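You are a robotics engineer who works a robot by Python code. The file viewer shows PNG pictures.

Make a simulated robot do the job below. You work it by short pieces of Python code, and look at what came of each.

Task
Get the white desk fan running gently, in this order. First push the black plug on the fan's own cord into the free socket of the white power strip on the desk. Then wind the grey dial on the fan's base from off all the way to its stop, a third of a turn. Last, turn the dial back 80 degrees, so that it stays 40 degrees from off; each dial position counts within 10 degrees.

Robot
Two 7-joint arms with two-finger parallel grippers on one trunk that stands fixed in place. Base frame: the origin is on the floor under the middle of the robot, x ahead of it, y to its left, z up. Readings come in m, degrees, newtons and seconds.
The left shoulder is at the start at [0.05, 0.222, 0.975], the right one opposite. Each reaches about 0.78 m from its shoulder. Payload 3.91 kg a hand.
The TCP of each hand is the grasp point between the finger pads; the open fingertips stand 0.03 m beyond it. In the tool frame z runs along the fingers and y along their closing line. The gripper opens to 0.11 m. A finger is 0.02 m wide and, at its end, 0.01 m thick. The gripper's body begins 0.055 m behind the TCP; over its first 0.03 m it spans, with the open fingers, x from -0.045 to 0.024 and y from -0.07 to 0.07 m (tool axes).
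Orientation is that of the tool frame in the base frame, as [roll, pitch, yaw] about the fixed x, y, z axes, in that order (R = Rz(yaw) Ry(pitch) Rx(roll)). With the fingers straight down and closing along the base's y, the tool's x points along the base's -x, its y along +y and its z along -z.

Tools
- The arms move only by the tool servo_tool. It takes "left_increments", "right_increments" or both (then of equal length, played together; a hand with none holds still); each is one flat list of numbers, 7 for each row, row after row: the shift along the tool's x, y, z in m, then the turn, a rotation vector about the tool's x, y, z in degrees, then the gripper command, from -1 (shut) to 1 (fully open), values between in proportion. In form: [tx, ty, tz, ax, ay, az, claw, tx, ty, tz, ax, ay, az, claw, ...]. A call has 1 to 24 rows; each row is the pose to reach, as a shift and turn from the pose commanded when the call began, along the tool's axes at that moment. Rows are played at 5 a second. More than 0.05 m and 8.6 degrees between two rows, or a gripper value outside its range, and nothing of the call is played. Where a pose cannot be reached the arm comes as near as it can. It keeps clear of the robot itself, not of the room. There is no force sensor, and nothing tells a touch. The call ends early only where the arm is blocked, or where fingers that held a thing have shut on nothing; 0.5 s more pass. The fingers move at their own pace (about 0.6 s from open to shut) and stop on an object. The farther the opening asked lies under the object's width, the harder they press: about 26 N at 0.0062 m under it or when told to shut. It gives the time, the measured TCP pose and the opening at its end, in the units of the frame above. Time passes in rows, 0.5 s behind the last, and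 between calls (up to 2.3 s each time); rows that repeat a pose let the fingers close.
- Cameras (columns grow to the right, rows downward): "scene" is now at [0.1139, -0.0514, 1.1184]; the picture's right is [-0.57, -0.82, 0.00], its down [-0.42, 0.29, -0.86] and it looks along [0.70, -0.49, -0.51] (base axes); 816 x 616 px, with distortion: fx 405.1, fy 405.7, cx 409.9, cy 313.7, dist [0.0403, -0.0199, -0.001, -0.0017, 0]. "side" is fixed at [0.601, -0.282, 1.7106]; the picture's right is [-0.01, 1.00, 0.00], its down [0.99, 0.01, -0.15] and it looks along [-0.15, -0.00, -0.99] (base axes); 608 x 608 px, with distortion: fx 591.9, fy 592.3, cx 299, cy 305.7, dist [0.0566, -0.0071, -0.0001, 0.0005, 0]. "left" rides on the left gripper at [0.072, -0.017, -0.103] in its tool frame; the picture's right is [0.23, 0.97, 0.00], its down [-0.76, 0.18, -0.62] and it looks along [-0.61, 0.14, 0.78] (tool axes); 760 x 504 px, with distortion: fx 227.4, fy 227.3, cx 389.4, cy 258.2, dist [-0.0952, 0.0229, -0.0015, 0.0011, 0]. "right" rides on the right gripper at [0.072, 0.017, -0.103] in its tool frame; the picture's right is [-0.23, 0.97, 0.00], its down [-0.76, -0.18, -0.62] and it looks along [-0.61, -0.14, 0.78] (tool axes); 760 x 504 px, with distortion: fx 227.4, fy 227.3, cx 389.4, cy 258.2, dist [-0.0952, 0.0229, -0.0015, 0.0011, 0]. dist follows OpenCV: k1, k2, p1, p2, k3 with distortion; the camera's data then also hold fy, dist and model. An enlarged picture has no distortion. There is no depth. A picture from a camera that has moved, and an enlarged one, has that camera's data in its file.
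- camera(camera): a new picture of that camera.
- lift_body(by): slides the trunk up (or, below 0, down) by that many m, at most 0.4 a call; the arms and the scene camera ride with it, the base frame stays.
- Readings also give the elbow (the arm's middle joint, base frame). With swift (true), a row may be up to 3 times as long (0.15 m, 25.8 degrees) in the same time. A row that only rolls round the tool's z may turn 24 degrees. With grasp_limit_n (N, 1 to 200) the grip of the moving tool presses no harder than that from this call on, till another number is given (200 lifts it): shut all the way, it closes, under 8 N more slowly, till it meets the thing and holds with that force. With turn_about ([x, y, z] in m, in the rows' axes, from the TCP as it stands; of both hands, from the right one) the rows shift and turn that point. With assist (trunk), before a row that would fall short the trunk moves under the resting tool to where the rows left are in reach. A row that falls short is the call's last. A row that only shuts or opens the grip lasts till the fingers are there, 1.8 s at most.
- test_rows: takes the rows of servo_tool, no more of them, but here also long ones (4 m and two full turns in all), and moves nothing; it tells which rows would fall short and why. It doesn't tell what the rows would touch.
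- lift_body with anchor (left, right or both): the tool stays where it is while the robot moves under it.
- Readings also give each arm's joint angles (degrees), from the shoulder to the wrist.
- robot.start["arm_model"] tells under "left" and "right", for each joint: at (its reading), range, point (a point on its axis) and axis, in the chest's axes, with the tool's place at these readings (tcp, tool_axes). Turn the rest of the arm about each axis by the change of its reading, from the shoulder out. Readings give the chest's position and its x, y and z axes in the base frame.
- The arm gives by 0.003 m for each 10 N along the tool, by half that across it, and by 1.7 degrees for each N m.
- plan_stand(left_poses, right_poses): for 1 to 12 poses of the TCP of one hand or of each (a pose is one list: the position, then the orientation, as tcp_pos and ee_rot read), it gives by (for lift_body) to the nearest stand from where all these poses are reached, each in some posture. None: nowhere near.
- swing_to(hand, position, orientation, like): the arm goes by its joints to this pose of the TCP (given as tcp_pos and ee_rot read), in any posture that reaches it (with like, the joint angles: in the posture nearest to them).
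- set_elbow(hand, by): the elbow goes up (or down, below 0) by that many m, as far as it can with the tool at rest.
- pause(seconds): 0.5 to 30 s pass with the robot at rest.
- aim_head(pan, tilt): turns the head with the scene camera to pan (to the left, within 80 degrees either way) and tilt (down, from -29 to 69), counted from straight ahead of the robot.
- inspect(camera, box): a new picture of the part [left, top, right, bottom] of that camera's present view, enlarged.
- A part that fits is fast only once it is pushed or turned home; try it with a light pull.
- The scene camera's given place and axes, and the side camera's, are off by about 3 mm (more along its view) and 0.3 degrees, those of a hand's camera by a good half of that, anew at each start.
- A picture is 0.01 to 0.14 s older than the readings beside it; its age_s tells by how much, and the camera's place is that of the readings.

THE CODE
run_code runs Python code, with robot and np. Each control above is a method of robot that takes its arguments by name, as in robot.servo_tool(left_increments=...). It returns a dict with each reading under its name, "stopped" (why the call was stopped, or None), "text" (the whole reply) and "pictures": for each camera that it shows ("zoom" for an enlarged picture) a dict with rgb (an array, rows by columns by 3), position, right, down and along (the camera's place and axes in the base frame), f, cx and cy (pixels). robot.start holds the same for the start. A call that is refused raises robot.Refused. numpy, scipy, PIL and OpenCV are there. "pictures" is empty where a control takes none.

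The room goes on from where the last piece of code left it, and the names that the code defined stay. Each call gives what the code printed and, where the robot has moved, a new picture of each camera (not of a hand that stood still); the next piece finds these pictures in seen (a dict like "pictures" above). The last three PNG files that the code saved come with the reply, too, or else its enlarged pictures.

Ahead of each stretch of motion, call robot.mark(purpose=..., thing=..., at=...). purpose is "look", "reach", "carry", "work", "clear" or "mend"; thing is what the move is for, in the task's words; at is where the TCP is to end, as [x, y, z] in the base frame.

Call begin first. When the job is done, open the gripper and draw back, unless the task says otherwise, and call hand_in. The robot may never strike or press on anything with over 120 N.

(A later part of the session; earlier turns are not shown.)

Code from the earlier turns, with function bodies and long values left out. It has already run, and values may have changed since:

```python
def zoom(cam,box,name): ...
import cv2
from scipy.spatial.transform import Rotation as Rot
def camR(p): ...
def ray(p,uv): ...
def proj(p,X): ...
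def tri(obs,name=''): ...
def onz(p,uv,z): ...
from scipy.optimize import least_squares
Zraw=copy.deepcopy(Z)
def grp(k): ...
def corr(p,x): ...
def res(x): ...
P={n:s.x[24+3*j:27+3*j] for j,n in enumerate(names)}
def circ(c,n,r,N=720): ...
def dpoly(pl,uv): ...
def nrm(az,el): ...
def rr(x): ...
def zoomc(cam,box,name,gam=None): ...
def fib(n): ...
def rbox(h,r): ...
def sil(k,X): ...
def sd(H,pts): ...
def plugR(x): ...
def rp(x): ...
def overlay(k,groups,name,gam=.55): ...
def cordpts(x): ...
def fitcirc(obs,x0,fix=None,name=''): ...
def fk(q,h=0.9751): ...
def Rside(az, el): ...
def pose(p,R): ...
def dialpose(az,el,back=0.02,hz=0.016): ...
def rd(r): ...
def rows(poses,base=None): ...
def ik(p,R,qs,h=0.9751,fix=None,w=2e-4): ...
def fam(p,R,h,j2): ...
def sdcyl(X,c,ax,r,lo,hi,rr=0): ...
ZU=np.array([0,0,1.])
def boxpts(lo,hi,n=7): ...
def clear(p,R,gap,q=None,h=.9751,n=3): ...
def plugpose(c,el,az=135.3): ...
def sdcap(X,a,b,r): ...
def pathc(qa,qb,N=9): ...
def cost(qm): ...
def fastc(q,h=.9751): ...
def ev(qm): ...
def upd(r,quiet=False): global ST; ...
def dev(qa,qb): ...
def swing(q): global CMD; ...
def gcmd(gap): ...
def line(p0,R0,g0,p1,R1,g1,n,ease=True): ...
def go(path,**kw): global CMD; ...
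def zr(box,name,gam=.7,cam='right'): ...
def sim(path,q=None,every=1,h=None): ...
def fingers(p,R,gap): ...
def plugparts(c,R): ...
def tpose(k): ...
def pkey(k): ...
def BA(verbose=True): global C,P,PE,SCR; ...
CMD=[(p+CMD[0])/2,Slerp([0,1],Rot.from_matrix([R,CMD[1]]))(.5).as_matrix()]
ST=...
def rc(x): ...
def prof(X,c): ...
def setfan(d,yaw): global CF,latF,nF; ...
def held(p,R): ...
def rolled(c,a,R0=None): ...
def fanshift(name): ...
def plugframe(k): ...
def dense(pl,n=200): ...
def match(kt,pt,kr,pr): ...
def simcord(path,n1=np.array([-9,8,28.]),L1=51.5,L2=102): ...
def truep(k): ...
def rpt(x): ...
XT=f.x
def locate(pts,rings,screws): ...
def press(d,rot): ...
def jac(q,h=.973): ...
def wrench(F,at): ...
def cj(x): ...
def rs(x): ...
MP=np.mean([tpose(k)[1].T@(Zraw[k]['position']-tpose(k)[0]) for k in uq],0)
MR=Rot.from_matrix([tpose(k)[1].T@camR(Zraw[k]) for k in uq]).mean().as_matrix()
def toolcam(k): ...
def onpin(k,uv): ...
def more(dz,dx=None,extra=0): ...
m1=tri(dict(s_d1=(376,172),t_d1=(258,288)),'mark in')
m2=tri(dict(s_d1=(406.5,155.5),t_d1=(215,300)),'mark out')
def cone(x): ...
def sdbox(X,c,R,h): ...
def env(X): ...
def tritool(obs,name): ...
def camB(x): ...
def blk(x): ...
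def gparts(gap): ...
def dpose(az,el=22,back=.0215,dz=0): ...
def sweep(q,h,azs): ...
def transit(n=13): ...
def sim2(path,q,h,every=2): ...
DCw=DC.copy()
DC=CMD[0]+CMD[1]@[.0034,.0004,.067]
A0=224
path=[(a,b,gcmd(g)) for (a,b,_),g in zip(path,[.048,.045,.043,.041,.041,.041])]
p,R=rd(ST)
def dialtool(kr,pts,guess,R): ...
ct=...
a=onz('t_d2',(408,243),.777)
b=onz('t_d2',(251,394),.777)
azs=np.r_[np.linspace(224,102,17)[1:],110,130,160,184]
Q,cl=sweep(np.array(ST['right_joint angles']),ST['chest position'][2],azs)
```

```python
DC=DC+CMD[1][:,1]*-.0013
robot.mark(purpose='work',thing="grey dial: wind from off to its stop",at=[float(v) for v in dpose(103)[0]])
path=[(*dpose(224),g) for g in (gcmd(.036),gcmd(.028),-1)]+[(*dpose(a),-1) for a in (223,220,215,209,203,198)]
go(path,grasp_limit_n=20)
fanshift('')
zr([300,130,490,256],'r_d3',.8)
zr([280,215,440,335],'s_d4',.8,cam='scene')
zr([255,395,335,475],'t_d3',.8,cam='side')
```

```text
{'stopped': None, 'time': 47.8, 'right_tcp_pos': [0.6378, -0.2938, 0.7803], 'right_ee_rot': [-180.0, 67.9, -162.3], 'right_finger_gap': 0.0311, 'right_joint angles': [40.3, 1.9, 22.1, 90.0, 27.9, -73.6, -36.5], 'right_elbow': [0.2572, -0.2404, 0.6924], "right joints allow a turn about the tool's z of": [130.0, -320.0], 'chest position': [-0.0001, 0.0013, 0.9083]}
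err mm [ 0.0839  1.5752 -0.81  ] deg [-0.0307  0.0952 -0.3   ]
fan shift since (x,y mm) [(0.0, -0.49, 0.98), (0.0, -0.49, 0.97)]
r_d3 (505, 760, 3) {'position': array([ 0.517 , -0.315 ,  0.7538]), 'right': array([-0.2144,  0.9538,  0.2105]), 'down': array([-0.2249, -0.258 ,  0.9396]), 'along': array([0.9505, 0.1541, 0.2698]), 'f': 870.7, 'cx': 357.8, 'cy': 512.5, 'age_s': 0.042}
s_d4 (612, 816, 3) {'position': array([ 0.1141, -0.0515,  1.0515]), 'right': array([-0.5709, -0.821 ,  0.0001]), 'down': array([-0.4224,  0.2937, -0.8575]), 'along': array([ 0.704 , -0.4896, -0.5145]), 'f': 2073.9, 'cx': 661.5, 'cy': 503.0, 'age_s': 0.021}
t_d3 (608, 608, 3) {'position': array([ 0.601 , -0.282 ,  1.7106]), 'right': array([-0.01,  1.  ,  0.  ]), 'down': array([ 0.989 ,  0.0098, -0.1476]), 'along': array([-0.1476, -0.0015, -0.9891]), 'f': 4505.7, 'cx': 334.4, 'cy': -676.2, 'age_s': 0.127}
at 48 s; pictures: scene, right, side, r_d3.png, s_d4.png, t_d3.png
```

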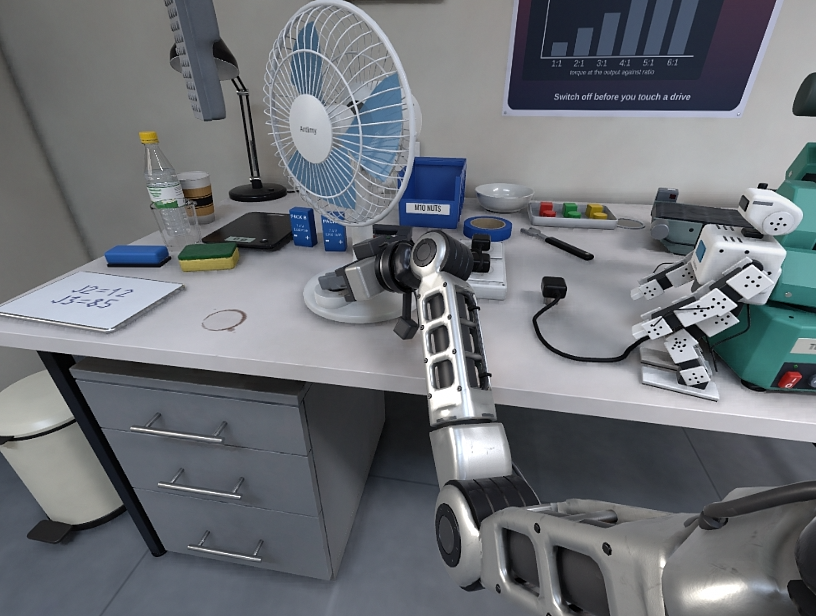

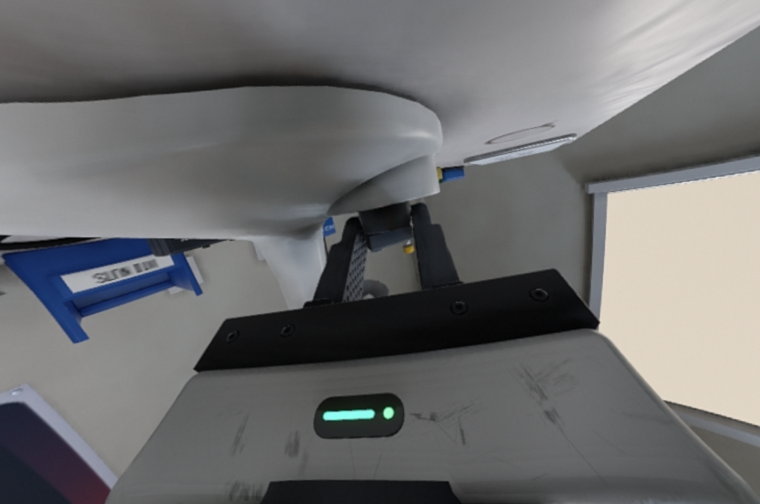

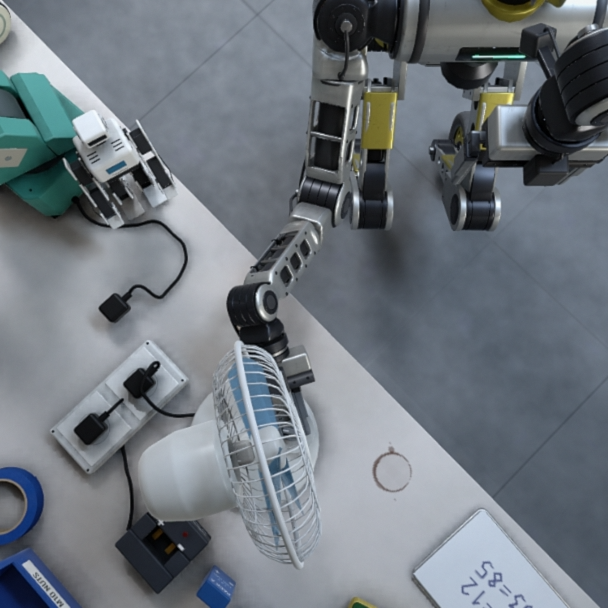

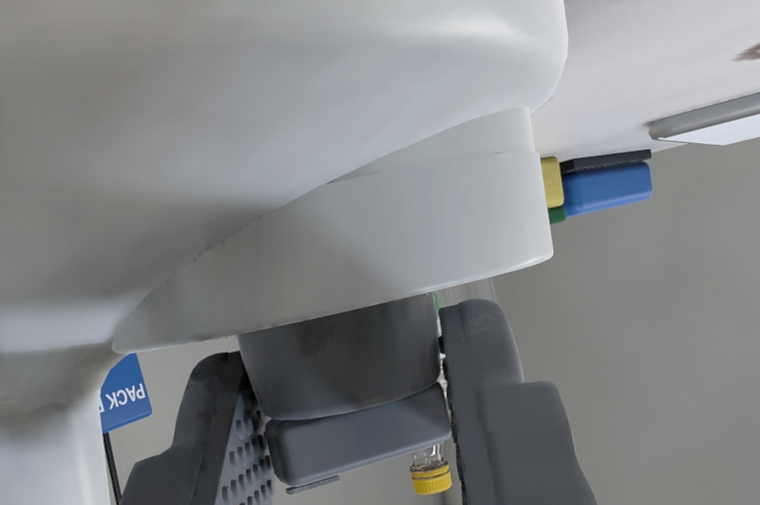

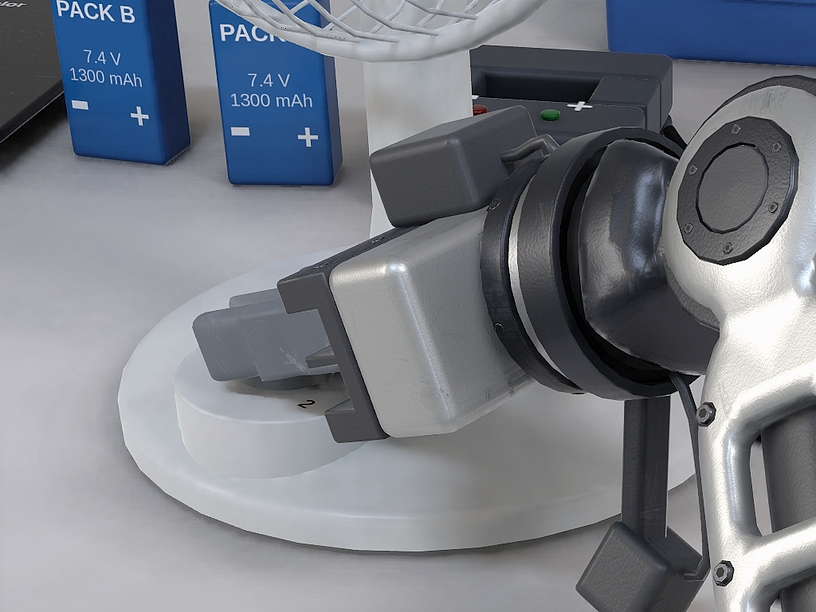

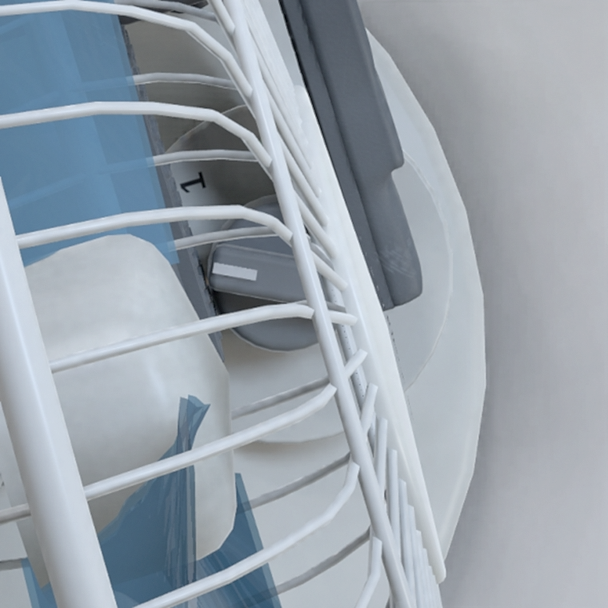

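```python
def markang(k,a,b):
    A,B=onz(k,a,.7857),onz(k,b,.7857);d=B-A;m=(A+B)/2-DCw
    return np.degrees(np.arctan2(d[1],d[0])),np.degrees(np.arctan2(m[1],m[0]))
print(markang('t_d2',(257.5,288),(214.5,300.5)),markang('t_d3',(256.5,275),(213,268)))
DC=DC+[0,.0006,-.0003]
path=[(*dpose(a),-1) for a in (194,188,181,174,167,160,153,146,139,132,125,119,114,110,107,104.5,103,102)]
go(path)
fanshift('')
zr([300,130,490,256],'r_d4',.8)
zr([255,215,415,335],'s_d5',.8,cam='scene')
zr([255,395,335,475],'t_d4',.8,cam='side')
```

```text
(np.float64(-73.44229671294704), np.float64(-75.92380367675379)) (np.float64(-98.31850217087735), np.float64(-101.12111451563828))
{'stopped': None, 'time': 51.7, 'right_tcp_pos': [0.6546, -0.2697, 0.781], 'right_ee_rot': [179.7, 68.5, 102.2], 'right_finger_gap': 0.0313, 'right_joint angles': [72.6, -13.1, 2.2, 23.0, -74.5, -91.0, 84.1], 'right_elbow': [0.3365, -0.1553, 0.8405], "right joints allow a turn about the tool's z of": [80.0, -260.0], 'chest position': [-0.0004, 0.0012, 0.9089]}
err mm [ 2.0698 -0.5837  0.19  ] deg [-0.4656 -0.2135  0.4786]
fan shift since (x,y mm) [(0.98, 0.98, 0.81), (1.47, 0.0, 0.71)]
r_d4 (505, 760, 3) {'position': array([ 0.6454, -0.1446,  0.753 ]), 'right': array([0.9684, 0.1289, 0.2137]), 'down': array([-0.2405,  0.2544,  0.9367]), 'along': array([ 0.0663, -0.9585,  0.2774]), 'f': 870.7, 'cx': 357.8, 'cy': 512.5, 'age_s': 0.028}
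s_d5 (612, 816, 3) {'position': array([ 0.1137, -0.0516,  1.0522]), 'right': array([-0.5709, -0.821 , -0.0004]), 'down': array([-0.4219,  0.2937, -0.8577]), 'along': array([ 0.7043, -0.4895, -0.5141]), 'f': 2073.9, 'cx': 788.4, 'cy': 503.0, 'age_s': 0.045}
t_d4 (608, 608, 3) {'position': array([ 0.601 , -0.282 ,  1.7106]), 'right': array([-0.01,  1.  ,  0.  ]), 'down': array([ 0.989 ,  0.0098, -0.1476]), 'along': array([-0.1476, -0.0015, -0.9891]), 'f': 4505.7, 'cx': 334.4, 'cy': -676.2, 'age_s': 0.122}
at 53 s; pictures: scene, right, side, r_d4.png, s_d5.png, t_d4.png
```

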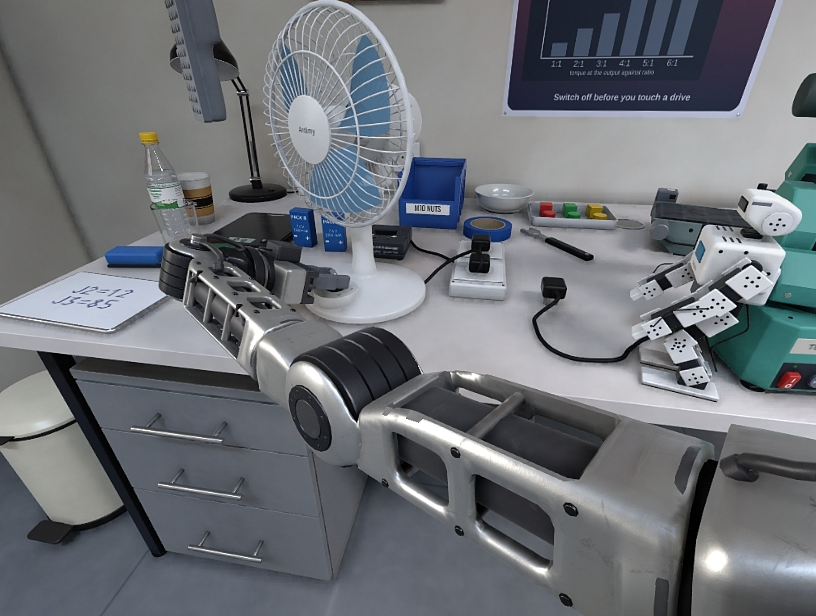

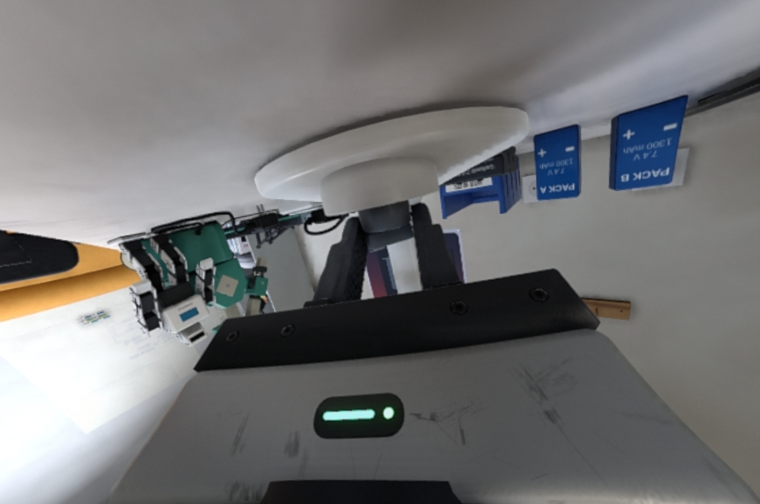

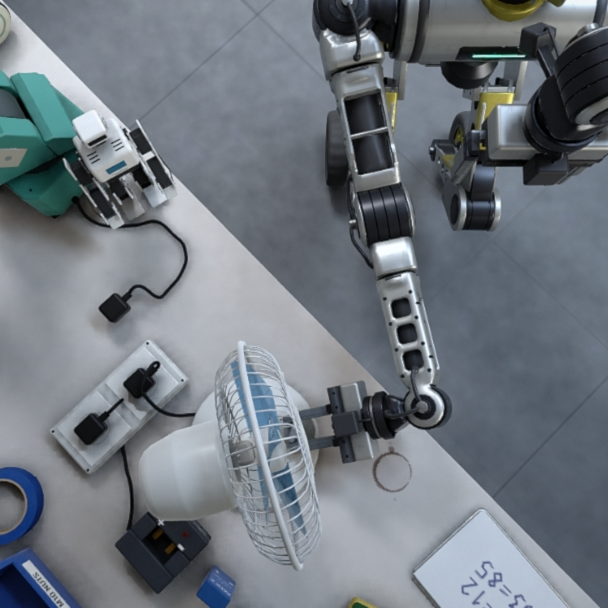

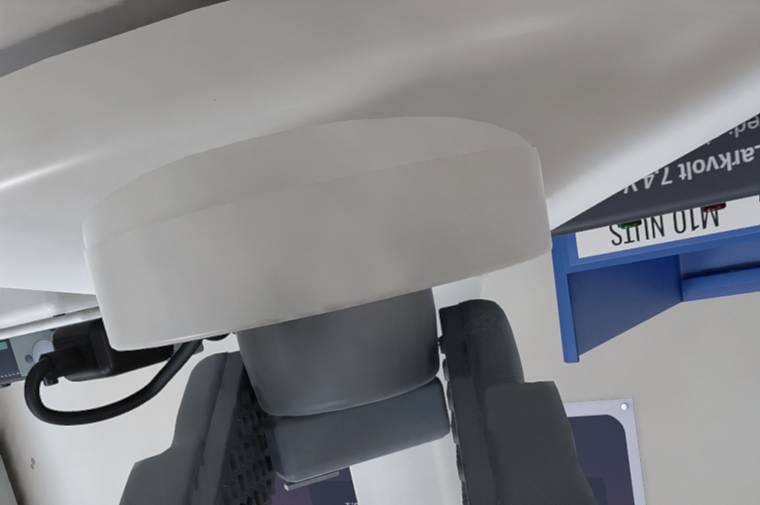

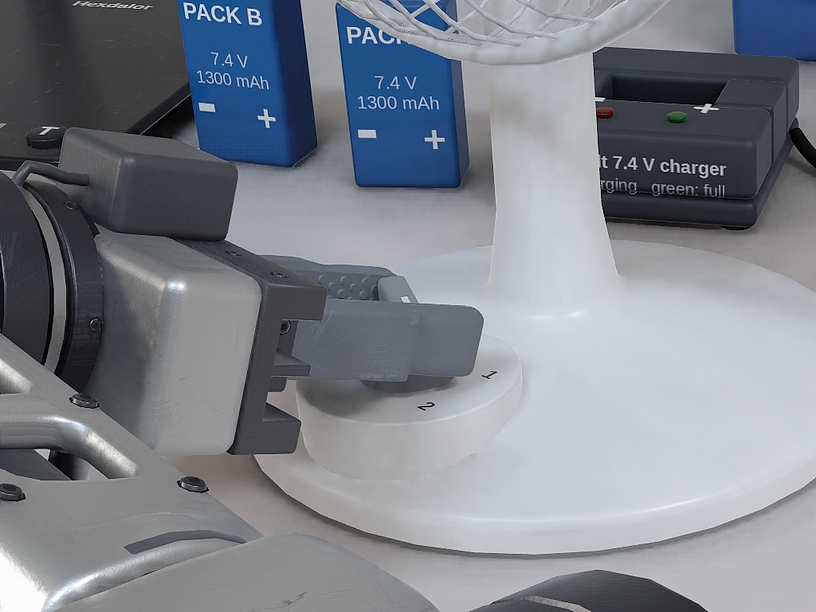

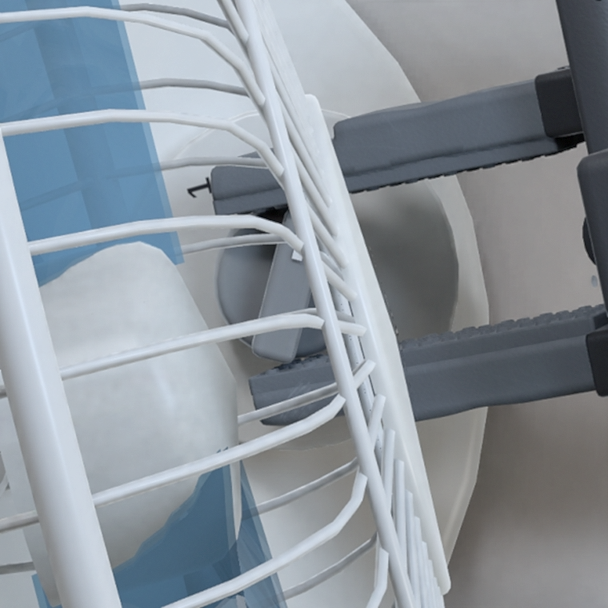

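```python
print('at stop',markang('t_d4',(253,345),(283,228)))
DC=DC+[.0008,.0004,0]
robot.mark(purpose='work',thing="grey dial: turn back 80 degrees",at=[float(v) for v in dpose(183)[0]])
path=[(*dpose(a),-1) for a in (103.5,106,110,115,121,128,135,142,149,156,163,170,176,180,182,183)]
go(path)
fanshift('')
zr([300,130,490,256],'r_d5',.8)
zr([255,395,335,475],'t_d5',.8,cam='side')
zr([110,330,360,580],'t_fan5',.8,cam='side')
```

```text
at stop (np.float64(166.12410330797368), np.float64(-76.10385851577003))
{'stopped': None, 'time': 56.6, 'right_tcp_pos': [0.6386, -0.2892, 0.7815], 'right_ee_rot': [-179.7, 68.2, -176.6], 'right_finger_gap': 0.0307, 'right_joint angles': [34.6, 10.5, 4.6, 95.7, 16.0, -63.0, -6.7], 'right_elbow': [0.2315, -0.2784, 0.6771], "right joints allow a turn about the tool's z of": [100.0, -290.0], 'chest position': [-0.0002, 0.0012, 0.9085]}
err mm [1.0323 0.0584 0.69  ] deg [-0.1006 -0.2059  0.1216]
fan shift since (x,y mm) [(20.58, 6.37, 0.73), (9.8, -83.78999999999999, 0.6)]
r_d5 (505, 760, 3) {'position': array([ 0.5142, -0.2789,  0.7545]), 'right': array([0.0305, 0.9774, 0.2089]), 'down': array([-0.2861, -0.1917,  0.9388]), 'along': array([ 0.9578, -0.0884,  0.2738]), 'f': 870.7, 'cx': 357.8, 'cy': 512.5, 'age_s': 0.021}
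t_d5 (608, 608, 3) {'position': array([ 0.601 , -0.282 ,  1.7106]), 'right': array([-0.01,  1.  ,  0.  ]), 'down': array([ 0.989 ,  0.0098, -0.1476]), 'along': array([-0.1476, -0.0015, -0.9891]), 'f': 4505.7, 'cx': 334.4, 'cy': -676.2, 'age_s': 0.1}
t_fan5 (608, 608, 3) {'position': array([ 0.601 , -0.282 ,  1.7106]), 'right': array([-0.01,  1.  ,  0.  ]), 'down': array([ 0.989 ,  0.0098, -0.1476]), 'along': array([-0.1476, -0.0015, -0.9891]), 'f': 1445.8, 'cx': 459.1, 'cy': -56.4, 'age_s': 0.112}
at 58 s; pictures: scene, right, side, r_d5.png, t_d5.png, t_fan5.png
```

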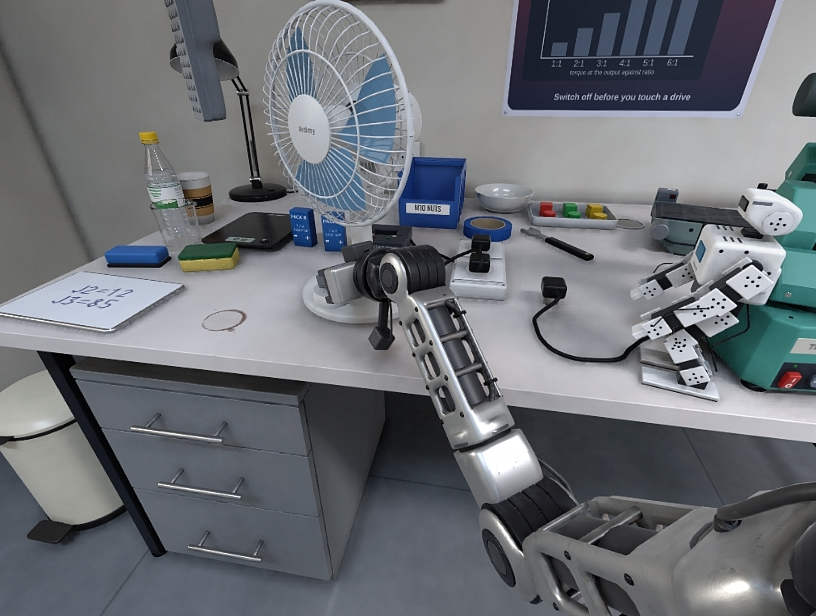

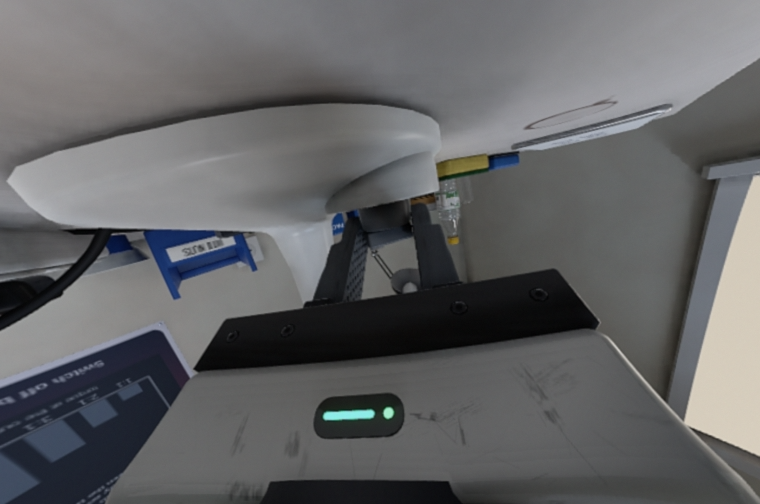

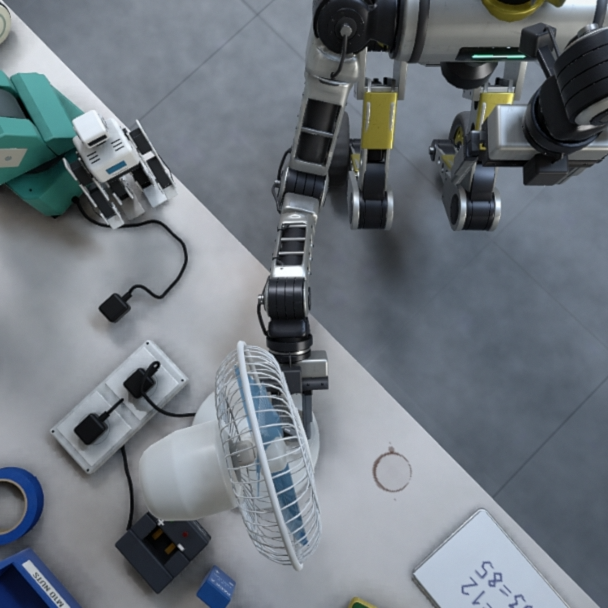

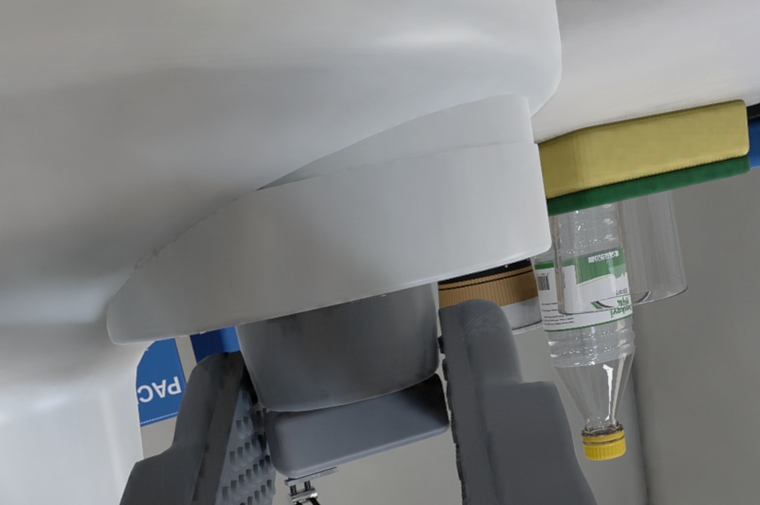

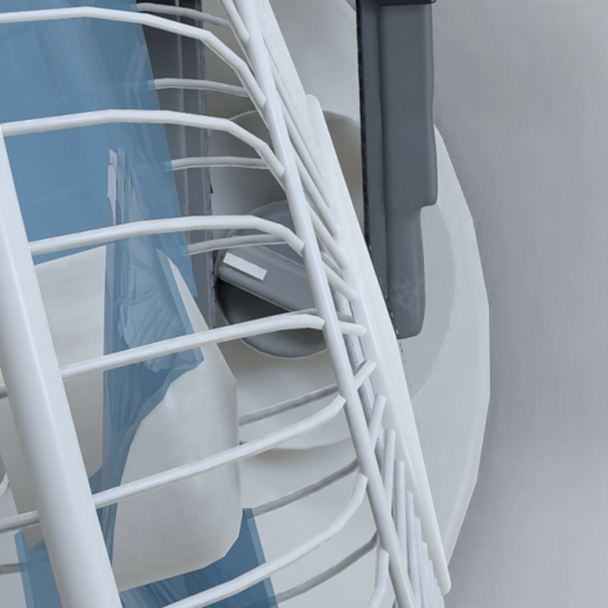

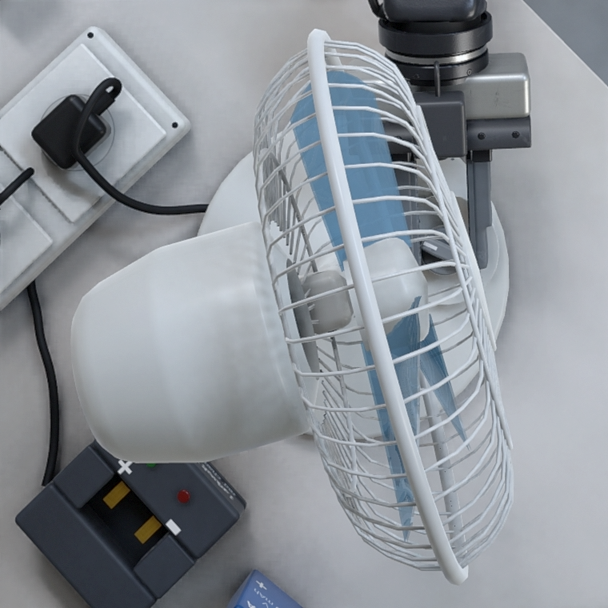

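```python
print('dial from off',-74.0-markang('t_d5',(264,274.5),(225,256))[0])
pD,RDl=dpose(183);pEnd=pD+nrm(np.radians(183),0)*.135+[0,0,.035]
back=line(pD,RDl,0,pEnd,RDl,0,8)
back=[(a,b,gcmd(g)) for (a,b,_),g in zip(back,[.05,.052,.055,.065,.08,.095,.11,.11])]
path=[(pD,RDl,gcmd(.04)),(pD,RDl,gcmd(.048)),(pD,RDl,gcmd(.048))]+back
sim2(path,np.array(ST['right_joint angles']),ST['chest position'][2],2)
t=robot.test_rows(right_increments=rows(path))['text'];print(t)
if t.startswith('every'):
    robot.mark(purpose='clear',thing="grey dial on the fan's base",at=[float(v) for v in pEnd])
    go(path)
    zr([255,395,335,475],'t_e',.8,cam='side')
    zr([100,340,210,450],'t_e2',.6,cam='side')
    zr([280,200,520,380],'s_e',.8,cam='scene')
```

```text
dial from off 40.27157053018874
0 [ 34.  10.   5.  96.  16. -63.  -6.] 0.0 [ 0.2318 -0.2774  0.6786] [(3, 'fing', 'plat'), (14, 'cam', 'desk'), (16, 'fing', 'base'), (16, 'fing', 'col')]
2 [ 34.  10.   5.  96.  16. -63.  -6.] 0.0 [ 0.2318 -0.2774  0.6786] [(3, 'fing', 'plat'), (12, 'fing', 'col'), (14, 'cam', 'desk'), (16, 'fing', 'base')]
4 [ 31.  11.   6. 103.  16. -67.  -6.] 0.0 [ 0.2178 -0.2809  0.669 ] [(10, 'fing', 'plat'), (21, 'cam', 'desk'), (23, 'fing', 'base'), (23, 'fing', 'col')]
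6 [ 27.  12.   8. 113.  18. -73.  -4.] 0.0 [ 0.1986 -0.2861  0.6579] [(34, 'fing', 'base'), (36, 'cam', 'desk'), (41, 'fing', 'plat'), (52, 'block', 'cage')]
8 [ 23.  13.  10. 123.  19. -79.  -3.] 0.0 [ 0.1808 -0.2914  0.6495] [(47, 'fing', 'base'), (55, 'cam', 'desk'), (68, 'fing', 'desk'), (73, 'fing', 'cage')]
10 [ 21.  13.  12. 129.  21. -83.  -2.] 0.0 [ 0.1696 -0.2951  0.6452] [(67, 'fing', 'base'), (72, 'cam', 'desk'), (75, 'fing', 'desk'), (83, 'fing', 'cage')]
every row is in reach
{'stopped': None, 'time': 62.9, 'right_tcp_pos': [0.5036, -0.2951, 0.8164], 'right_ee_rot': [-179.5, 68.1, -176.6], 'right_finger_gap': 0.1101, 'right_joint angles': [20.6, 14.1, 11.6, 128.5, 20.9, -82.5, -1.6], 'right_elbow': [0.1731, -0.3001, 0.6472], "right joints allow a turn about the tool's z of": [90.0, -240.0], 'chest position': [-0.0002, 0.0013, 0.9085]}
err mm [0.8473 1.2237 0.59  ] deg [-0.181  -0.1103 -0.0638]
t_e (608, 608, 3) {'position': array([ 0.601 , -0.282 ,  1.7106]), 'right': array([-0.01,  1.  ,  0.  ]), 'down': array([ 0.989 ,  0.0098, -0.1476]), 'along': array([-0.1476, -0.0015, -0.9891]), 'f': 4505.7, 'cx': 334.4, 'cy': -676.2, 'age_s': 0.104}
t_e2 (608, 608, 3) {'position': array([ 0.601 , -0.282 ,  1.7106]), 'right': array([-0.01,  1.  ,  0.  ]), 'down': array([ 0.989 ,  0.0098, -0.1476]), 'along': array([-0.1476, -0.0015, -0.9891]), 'f': 3286.9, 'cx': 1099.3, 'cy': -189.3, 'age_s': 0.086}
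s_e (612, 816, 3) {'position': array([ 0.1139, -0.0514,  1.0517]), 'right': array([-0.5709, -0.821 ,  0.    ]), 'down': array([-0.4222,  0.2936, -0.8576]), 'along': array([ 0.7042, -0.4896, -0.5142]), 'f': 1382.7, 'cx': 440.7, 'cy': 386.0, 'age_s': 0.032}
at 64 s; pictures: scene, right, side, t_e.png, t_e2.png, s_e.png
```

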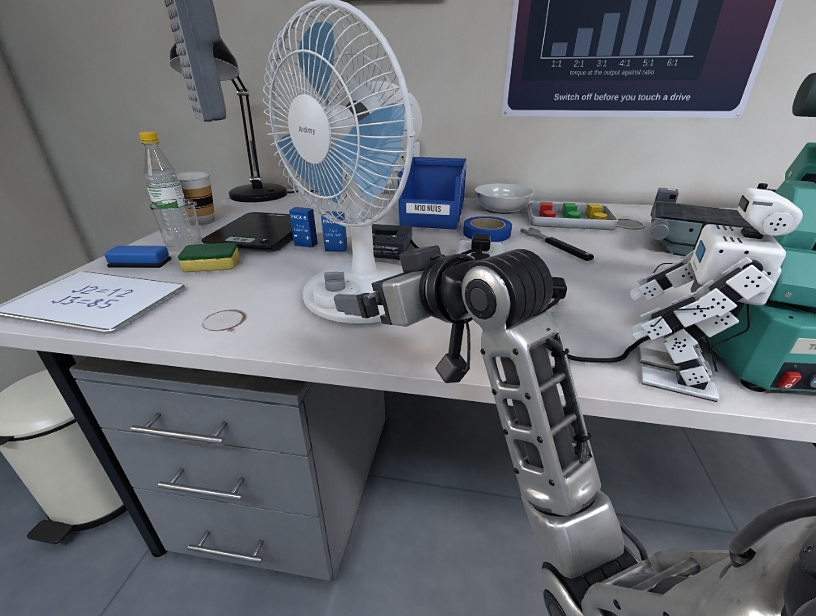

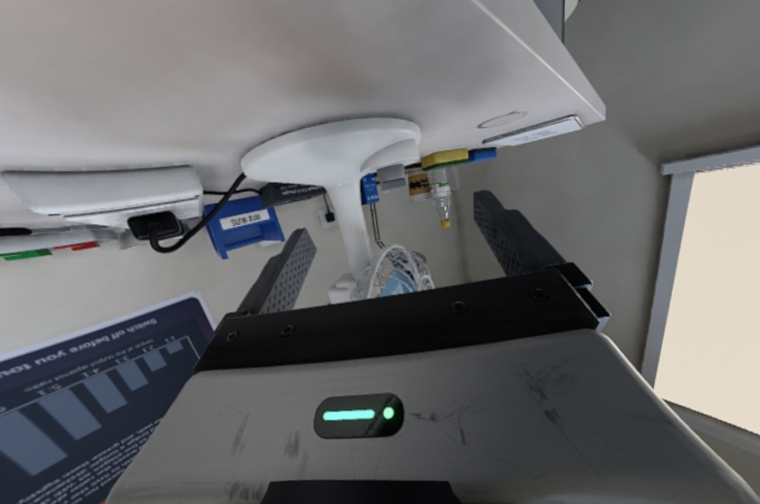

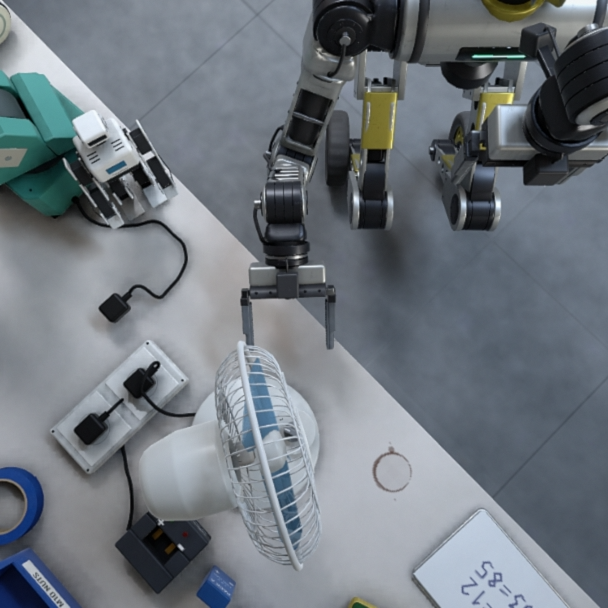

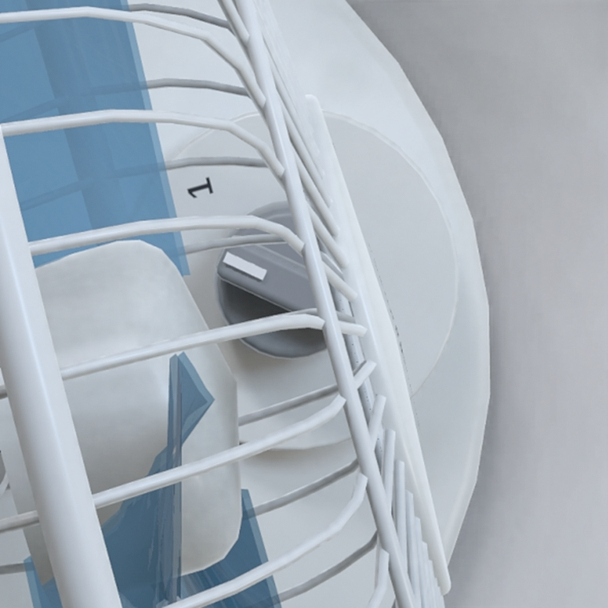

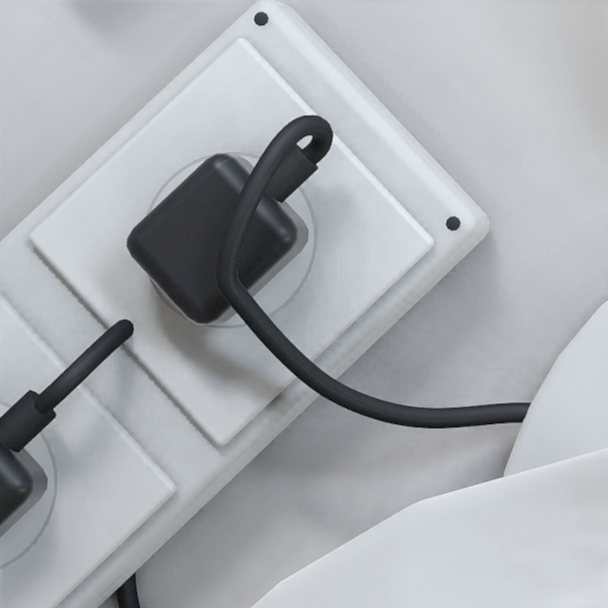

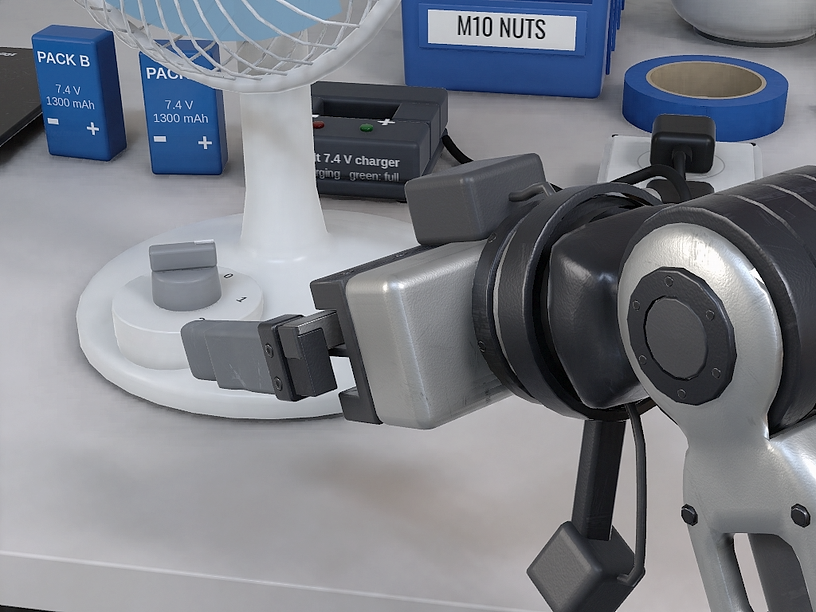

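```python
print('dial from off',-74.0-markang('t_e',(264.5,274.5),(225,256))[0])
n1=onz('t_e',(201.5,187),.7586);print('fan shift mm',np.linalg.norm(n1-P['n1'])*1000)
zr([95,165,245,265],'r_e',.6)
zr([0,50,200,250],'t_toy2',.8,cam='side')
a=cv2.cvtColor(Zraw['t_toy']['rgb'],cv2.COLOR_RGB2GRAY);b=cv2.cvtColor(Zraw['t_toy2']['rgb'],cv2.COLOR_RGB2GRAY)
print('toy match',cv2.minMaxLoc(cv2.matchTemplate(b,a[180:480,200:500],cv2.TM_CCOEFF_NORMED))[1::2])
```

```text
dial from off 39.994342769321506
fan shift mm 35.665678030074666
r_e (505, 760, 3) {'position': array([ 0.3812, -0.2854,  0.7887]), 'right': array([0.0349, 0.9779, 0.2059]), 'down': array([-0.284 , -0.1879,  0.9402]), 'along': array([ 0.9582, -0.0913,  0.2711]), 'f': 970.3, 'cx': 1401.5, 'cy': 453.6, 'age_s': 0.049}
t_toy2 (608, 608, 3) {'position': array([ 0.601 , -0.282 ,  1.7106]), 'right': array([-0.01,  1.  ,  0.  ]), 'down': array([ 0.989 ,  0.0098, -0.1476]), 'along': array([-0.1476, -0.0015, -0.9891]), 'f': 1819.6, 'cx': 907.9, 'cy': 776.5, 'age_s': 0.105}
toy match (0.9966059327125549, (200, 180))
at 66 s; pictures: r_e.png, t_toy2.png
```

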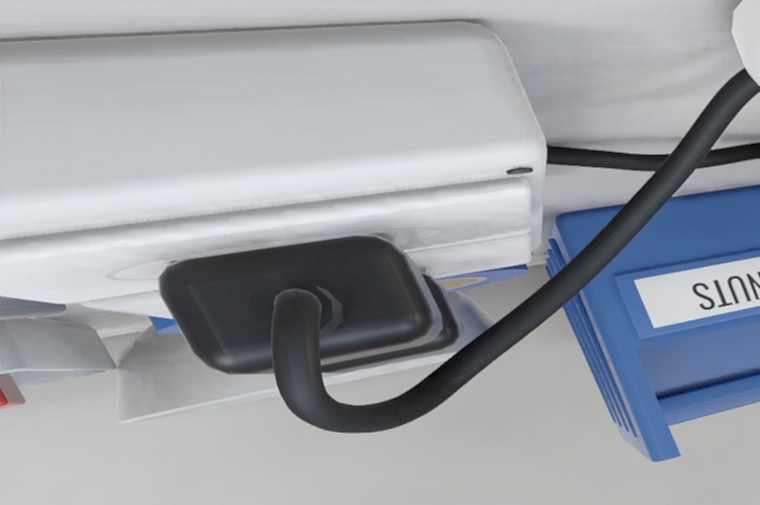

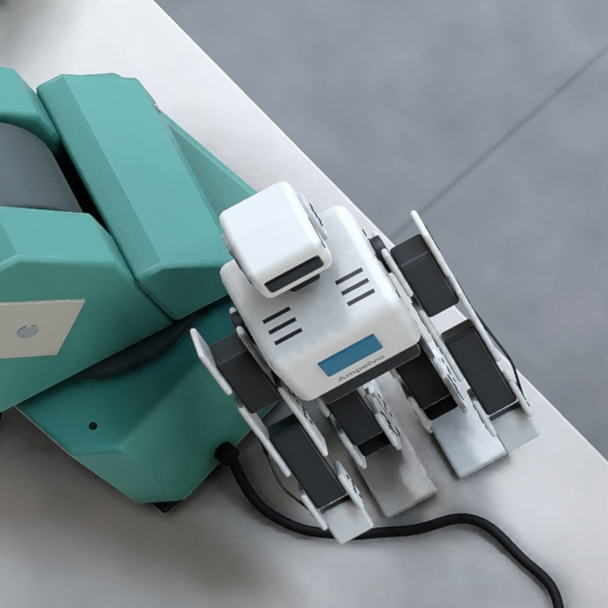

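Request:
hand_in()

```text
Handed in.
```

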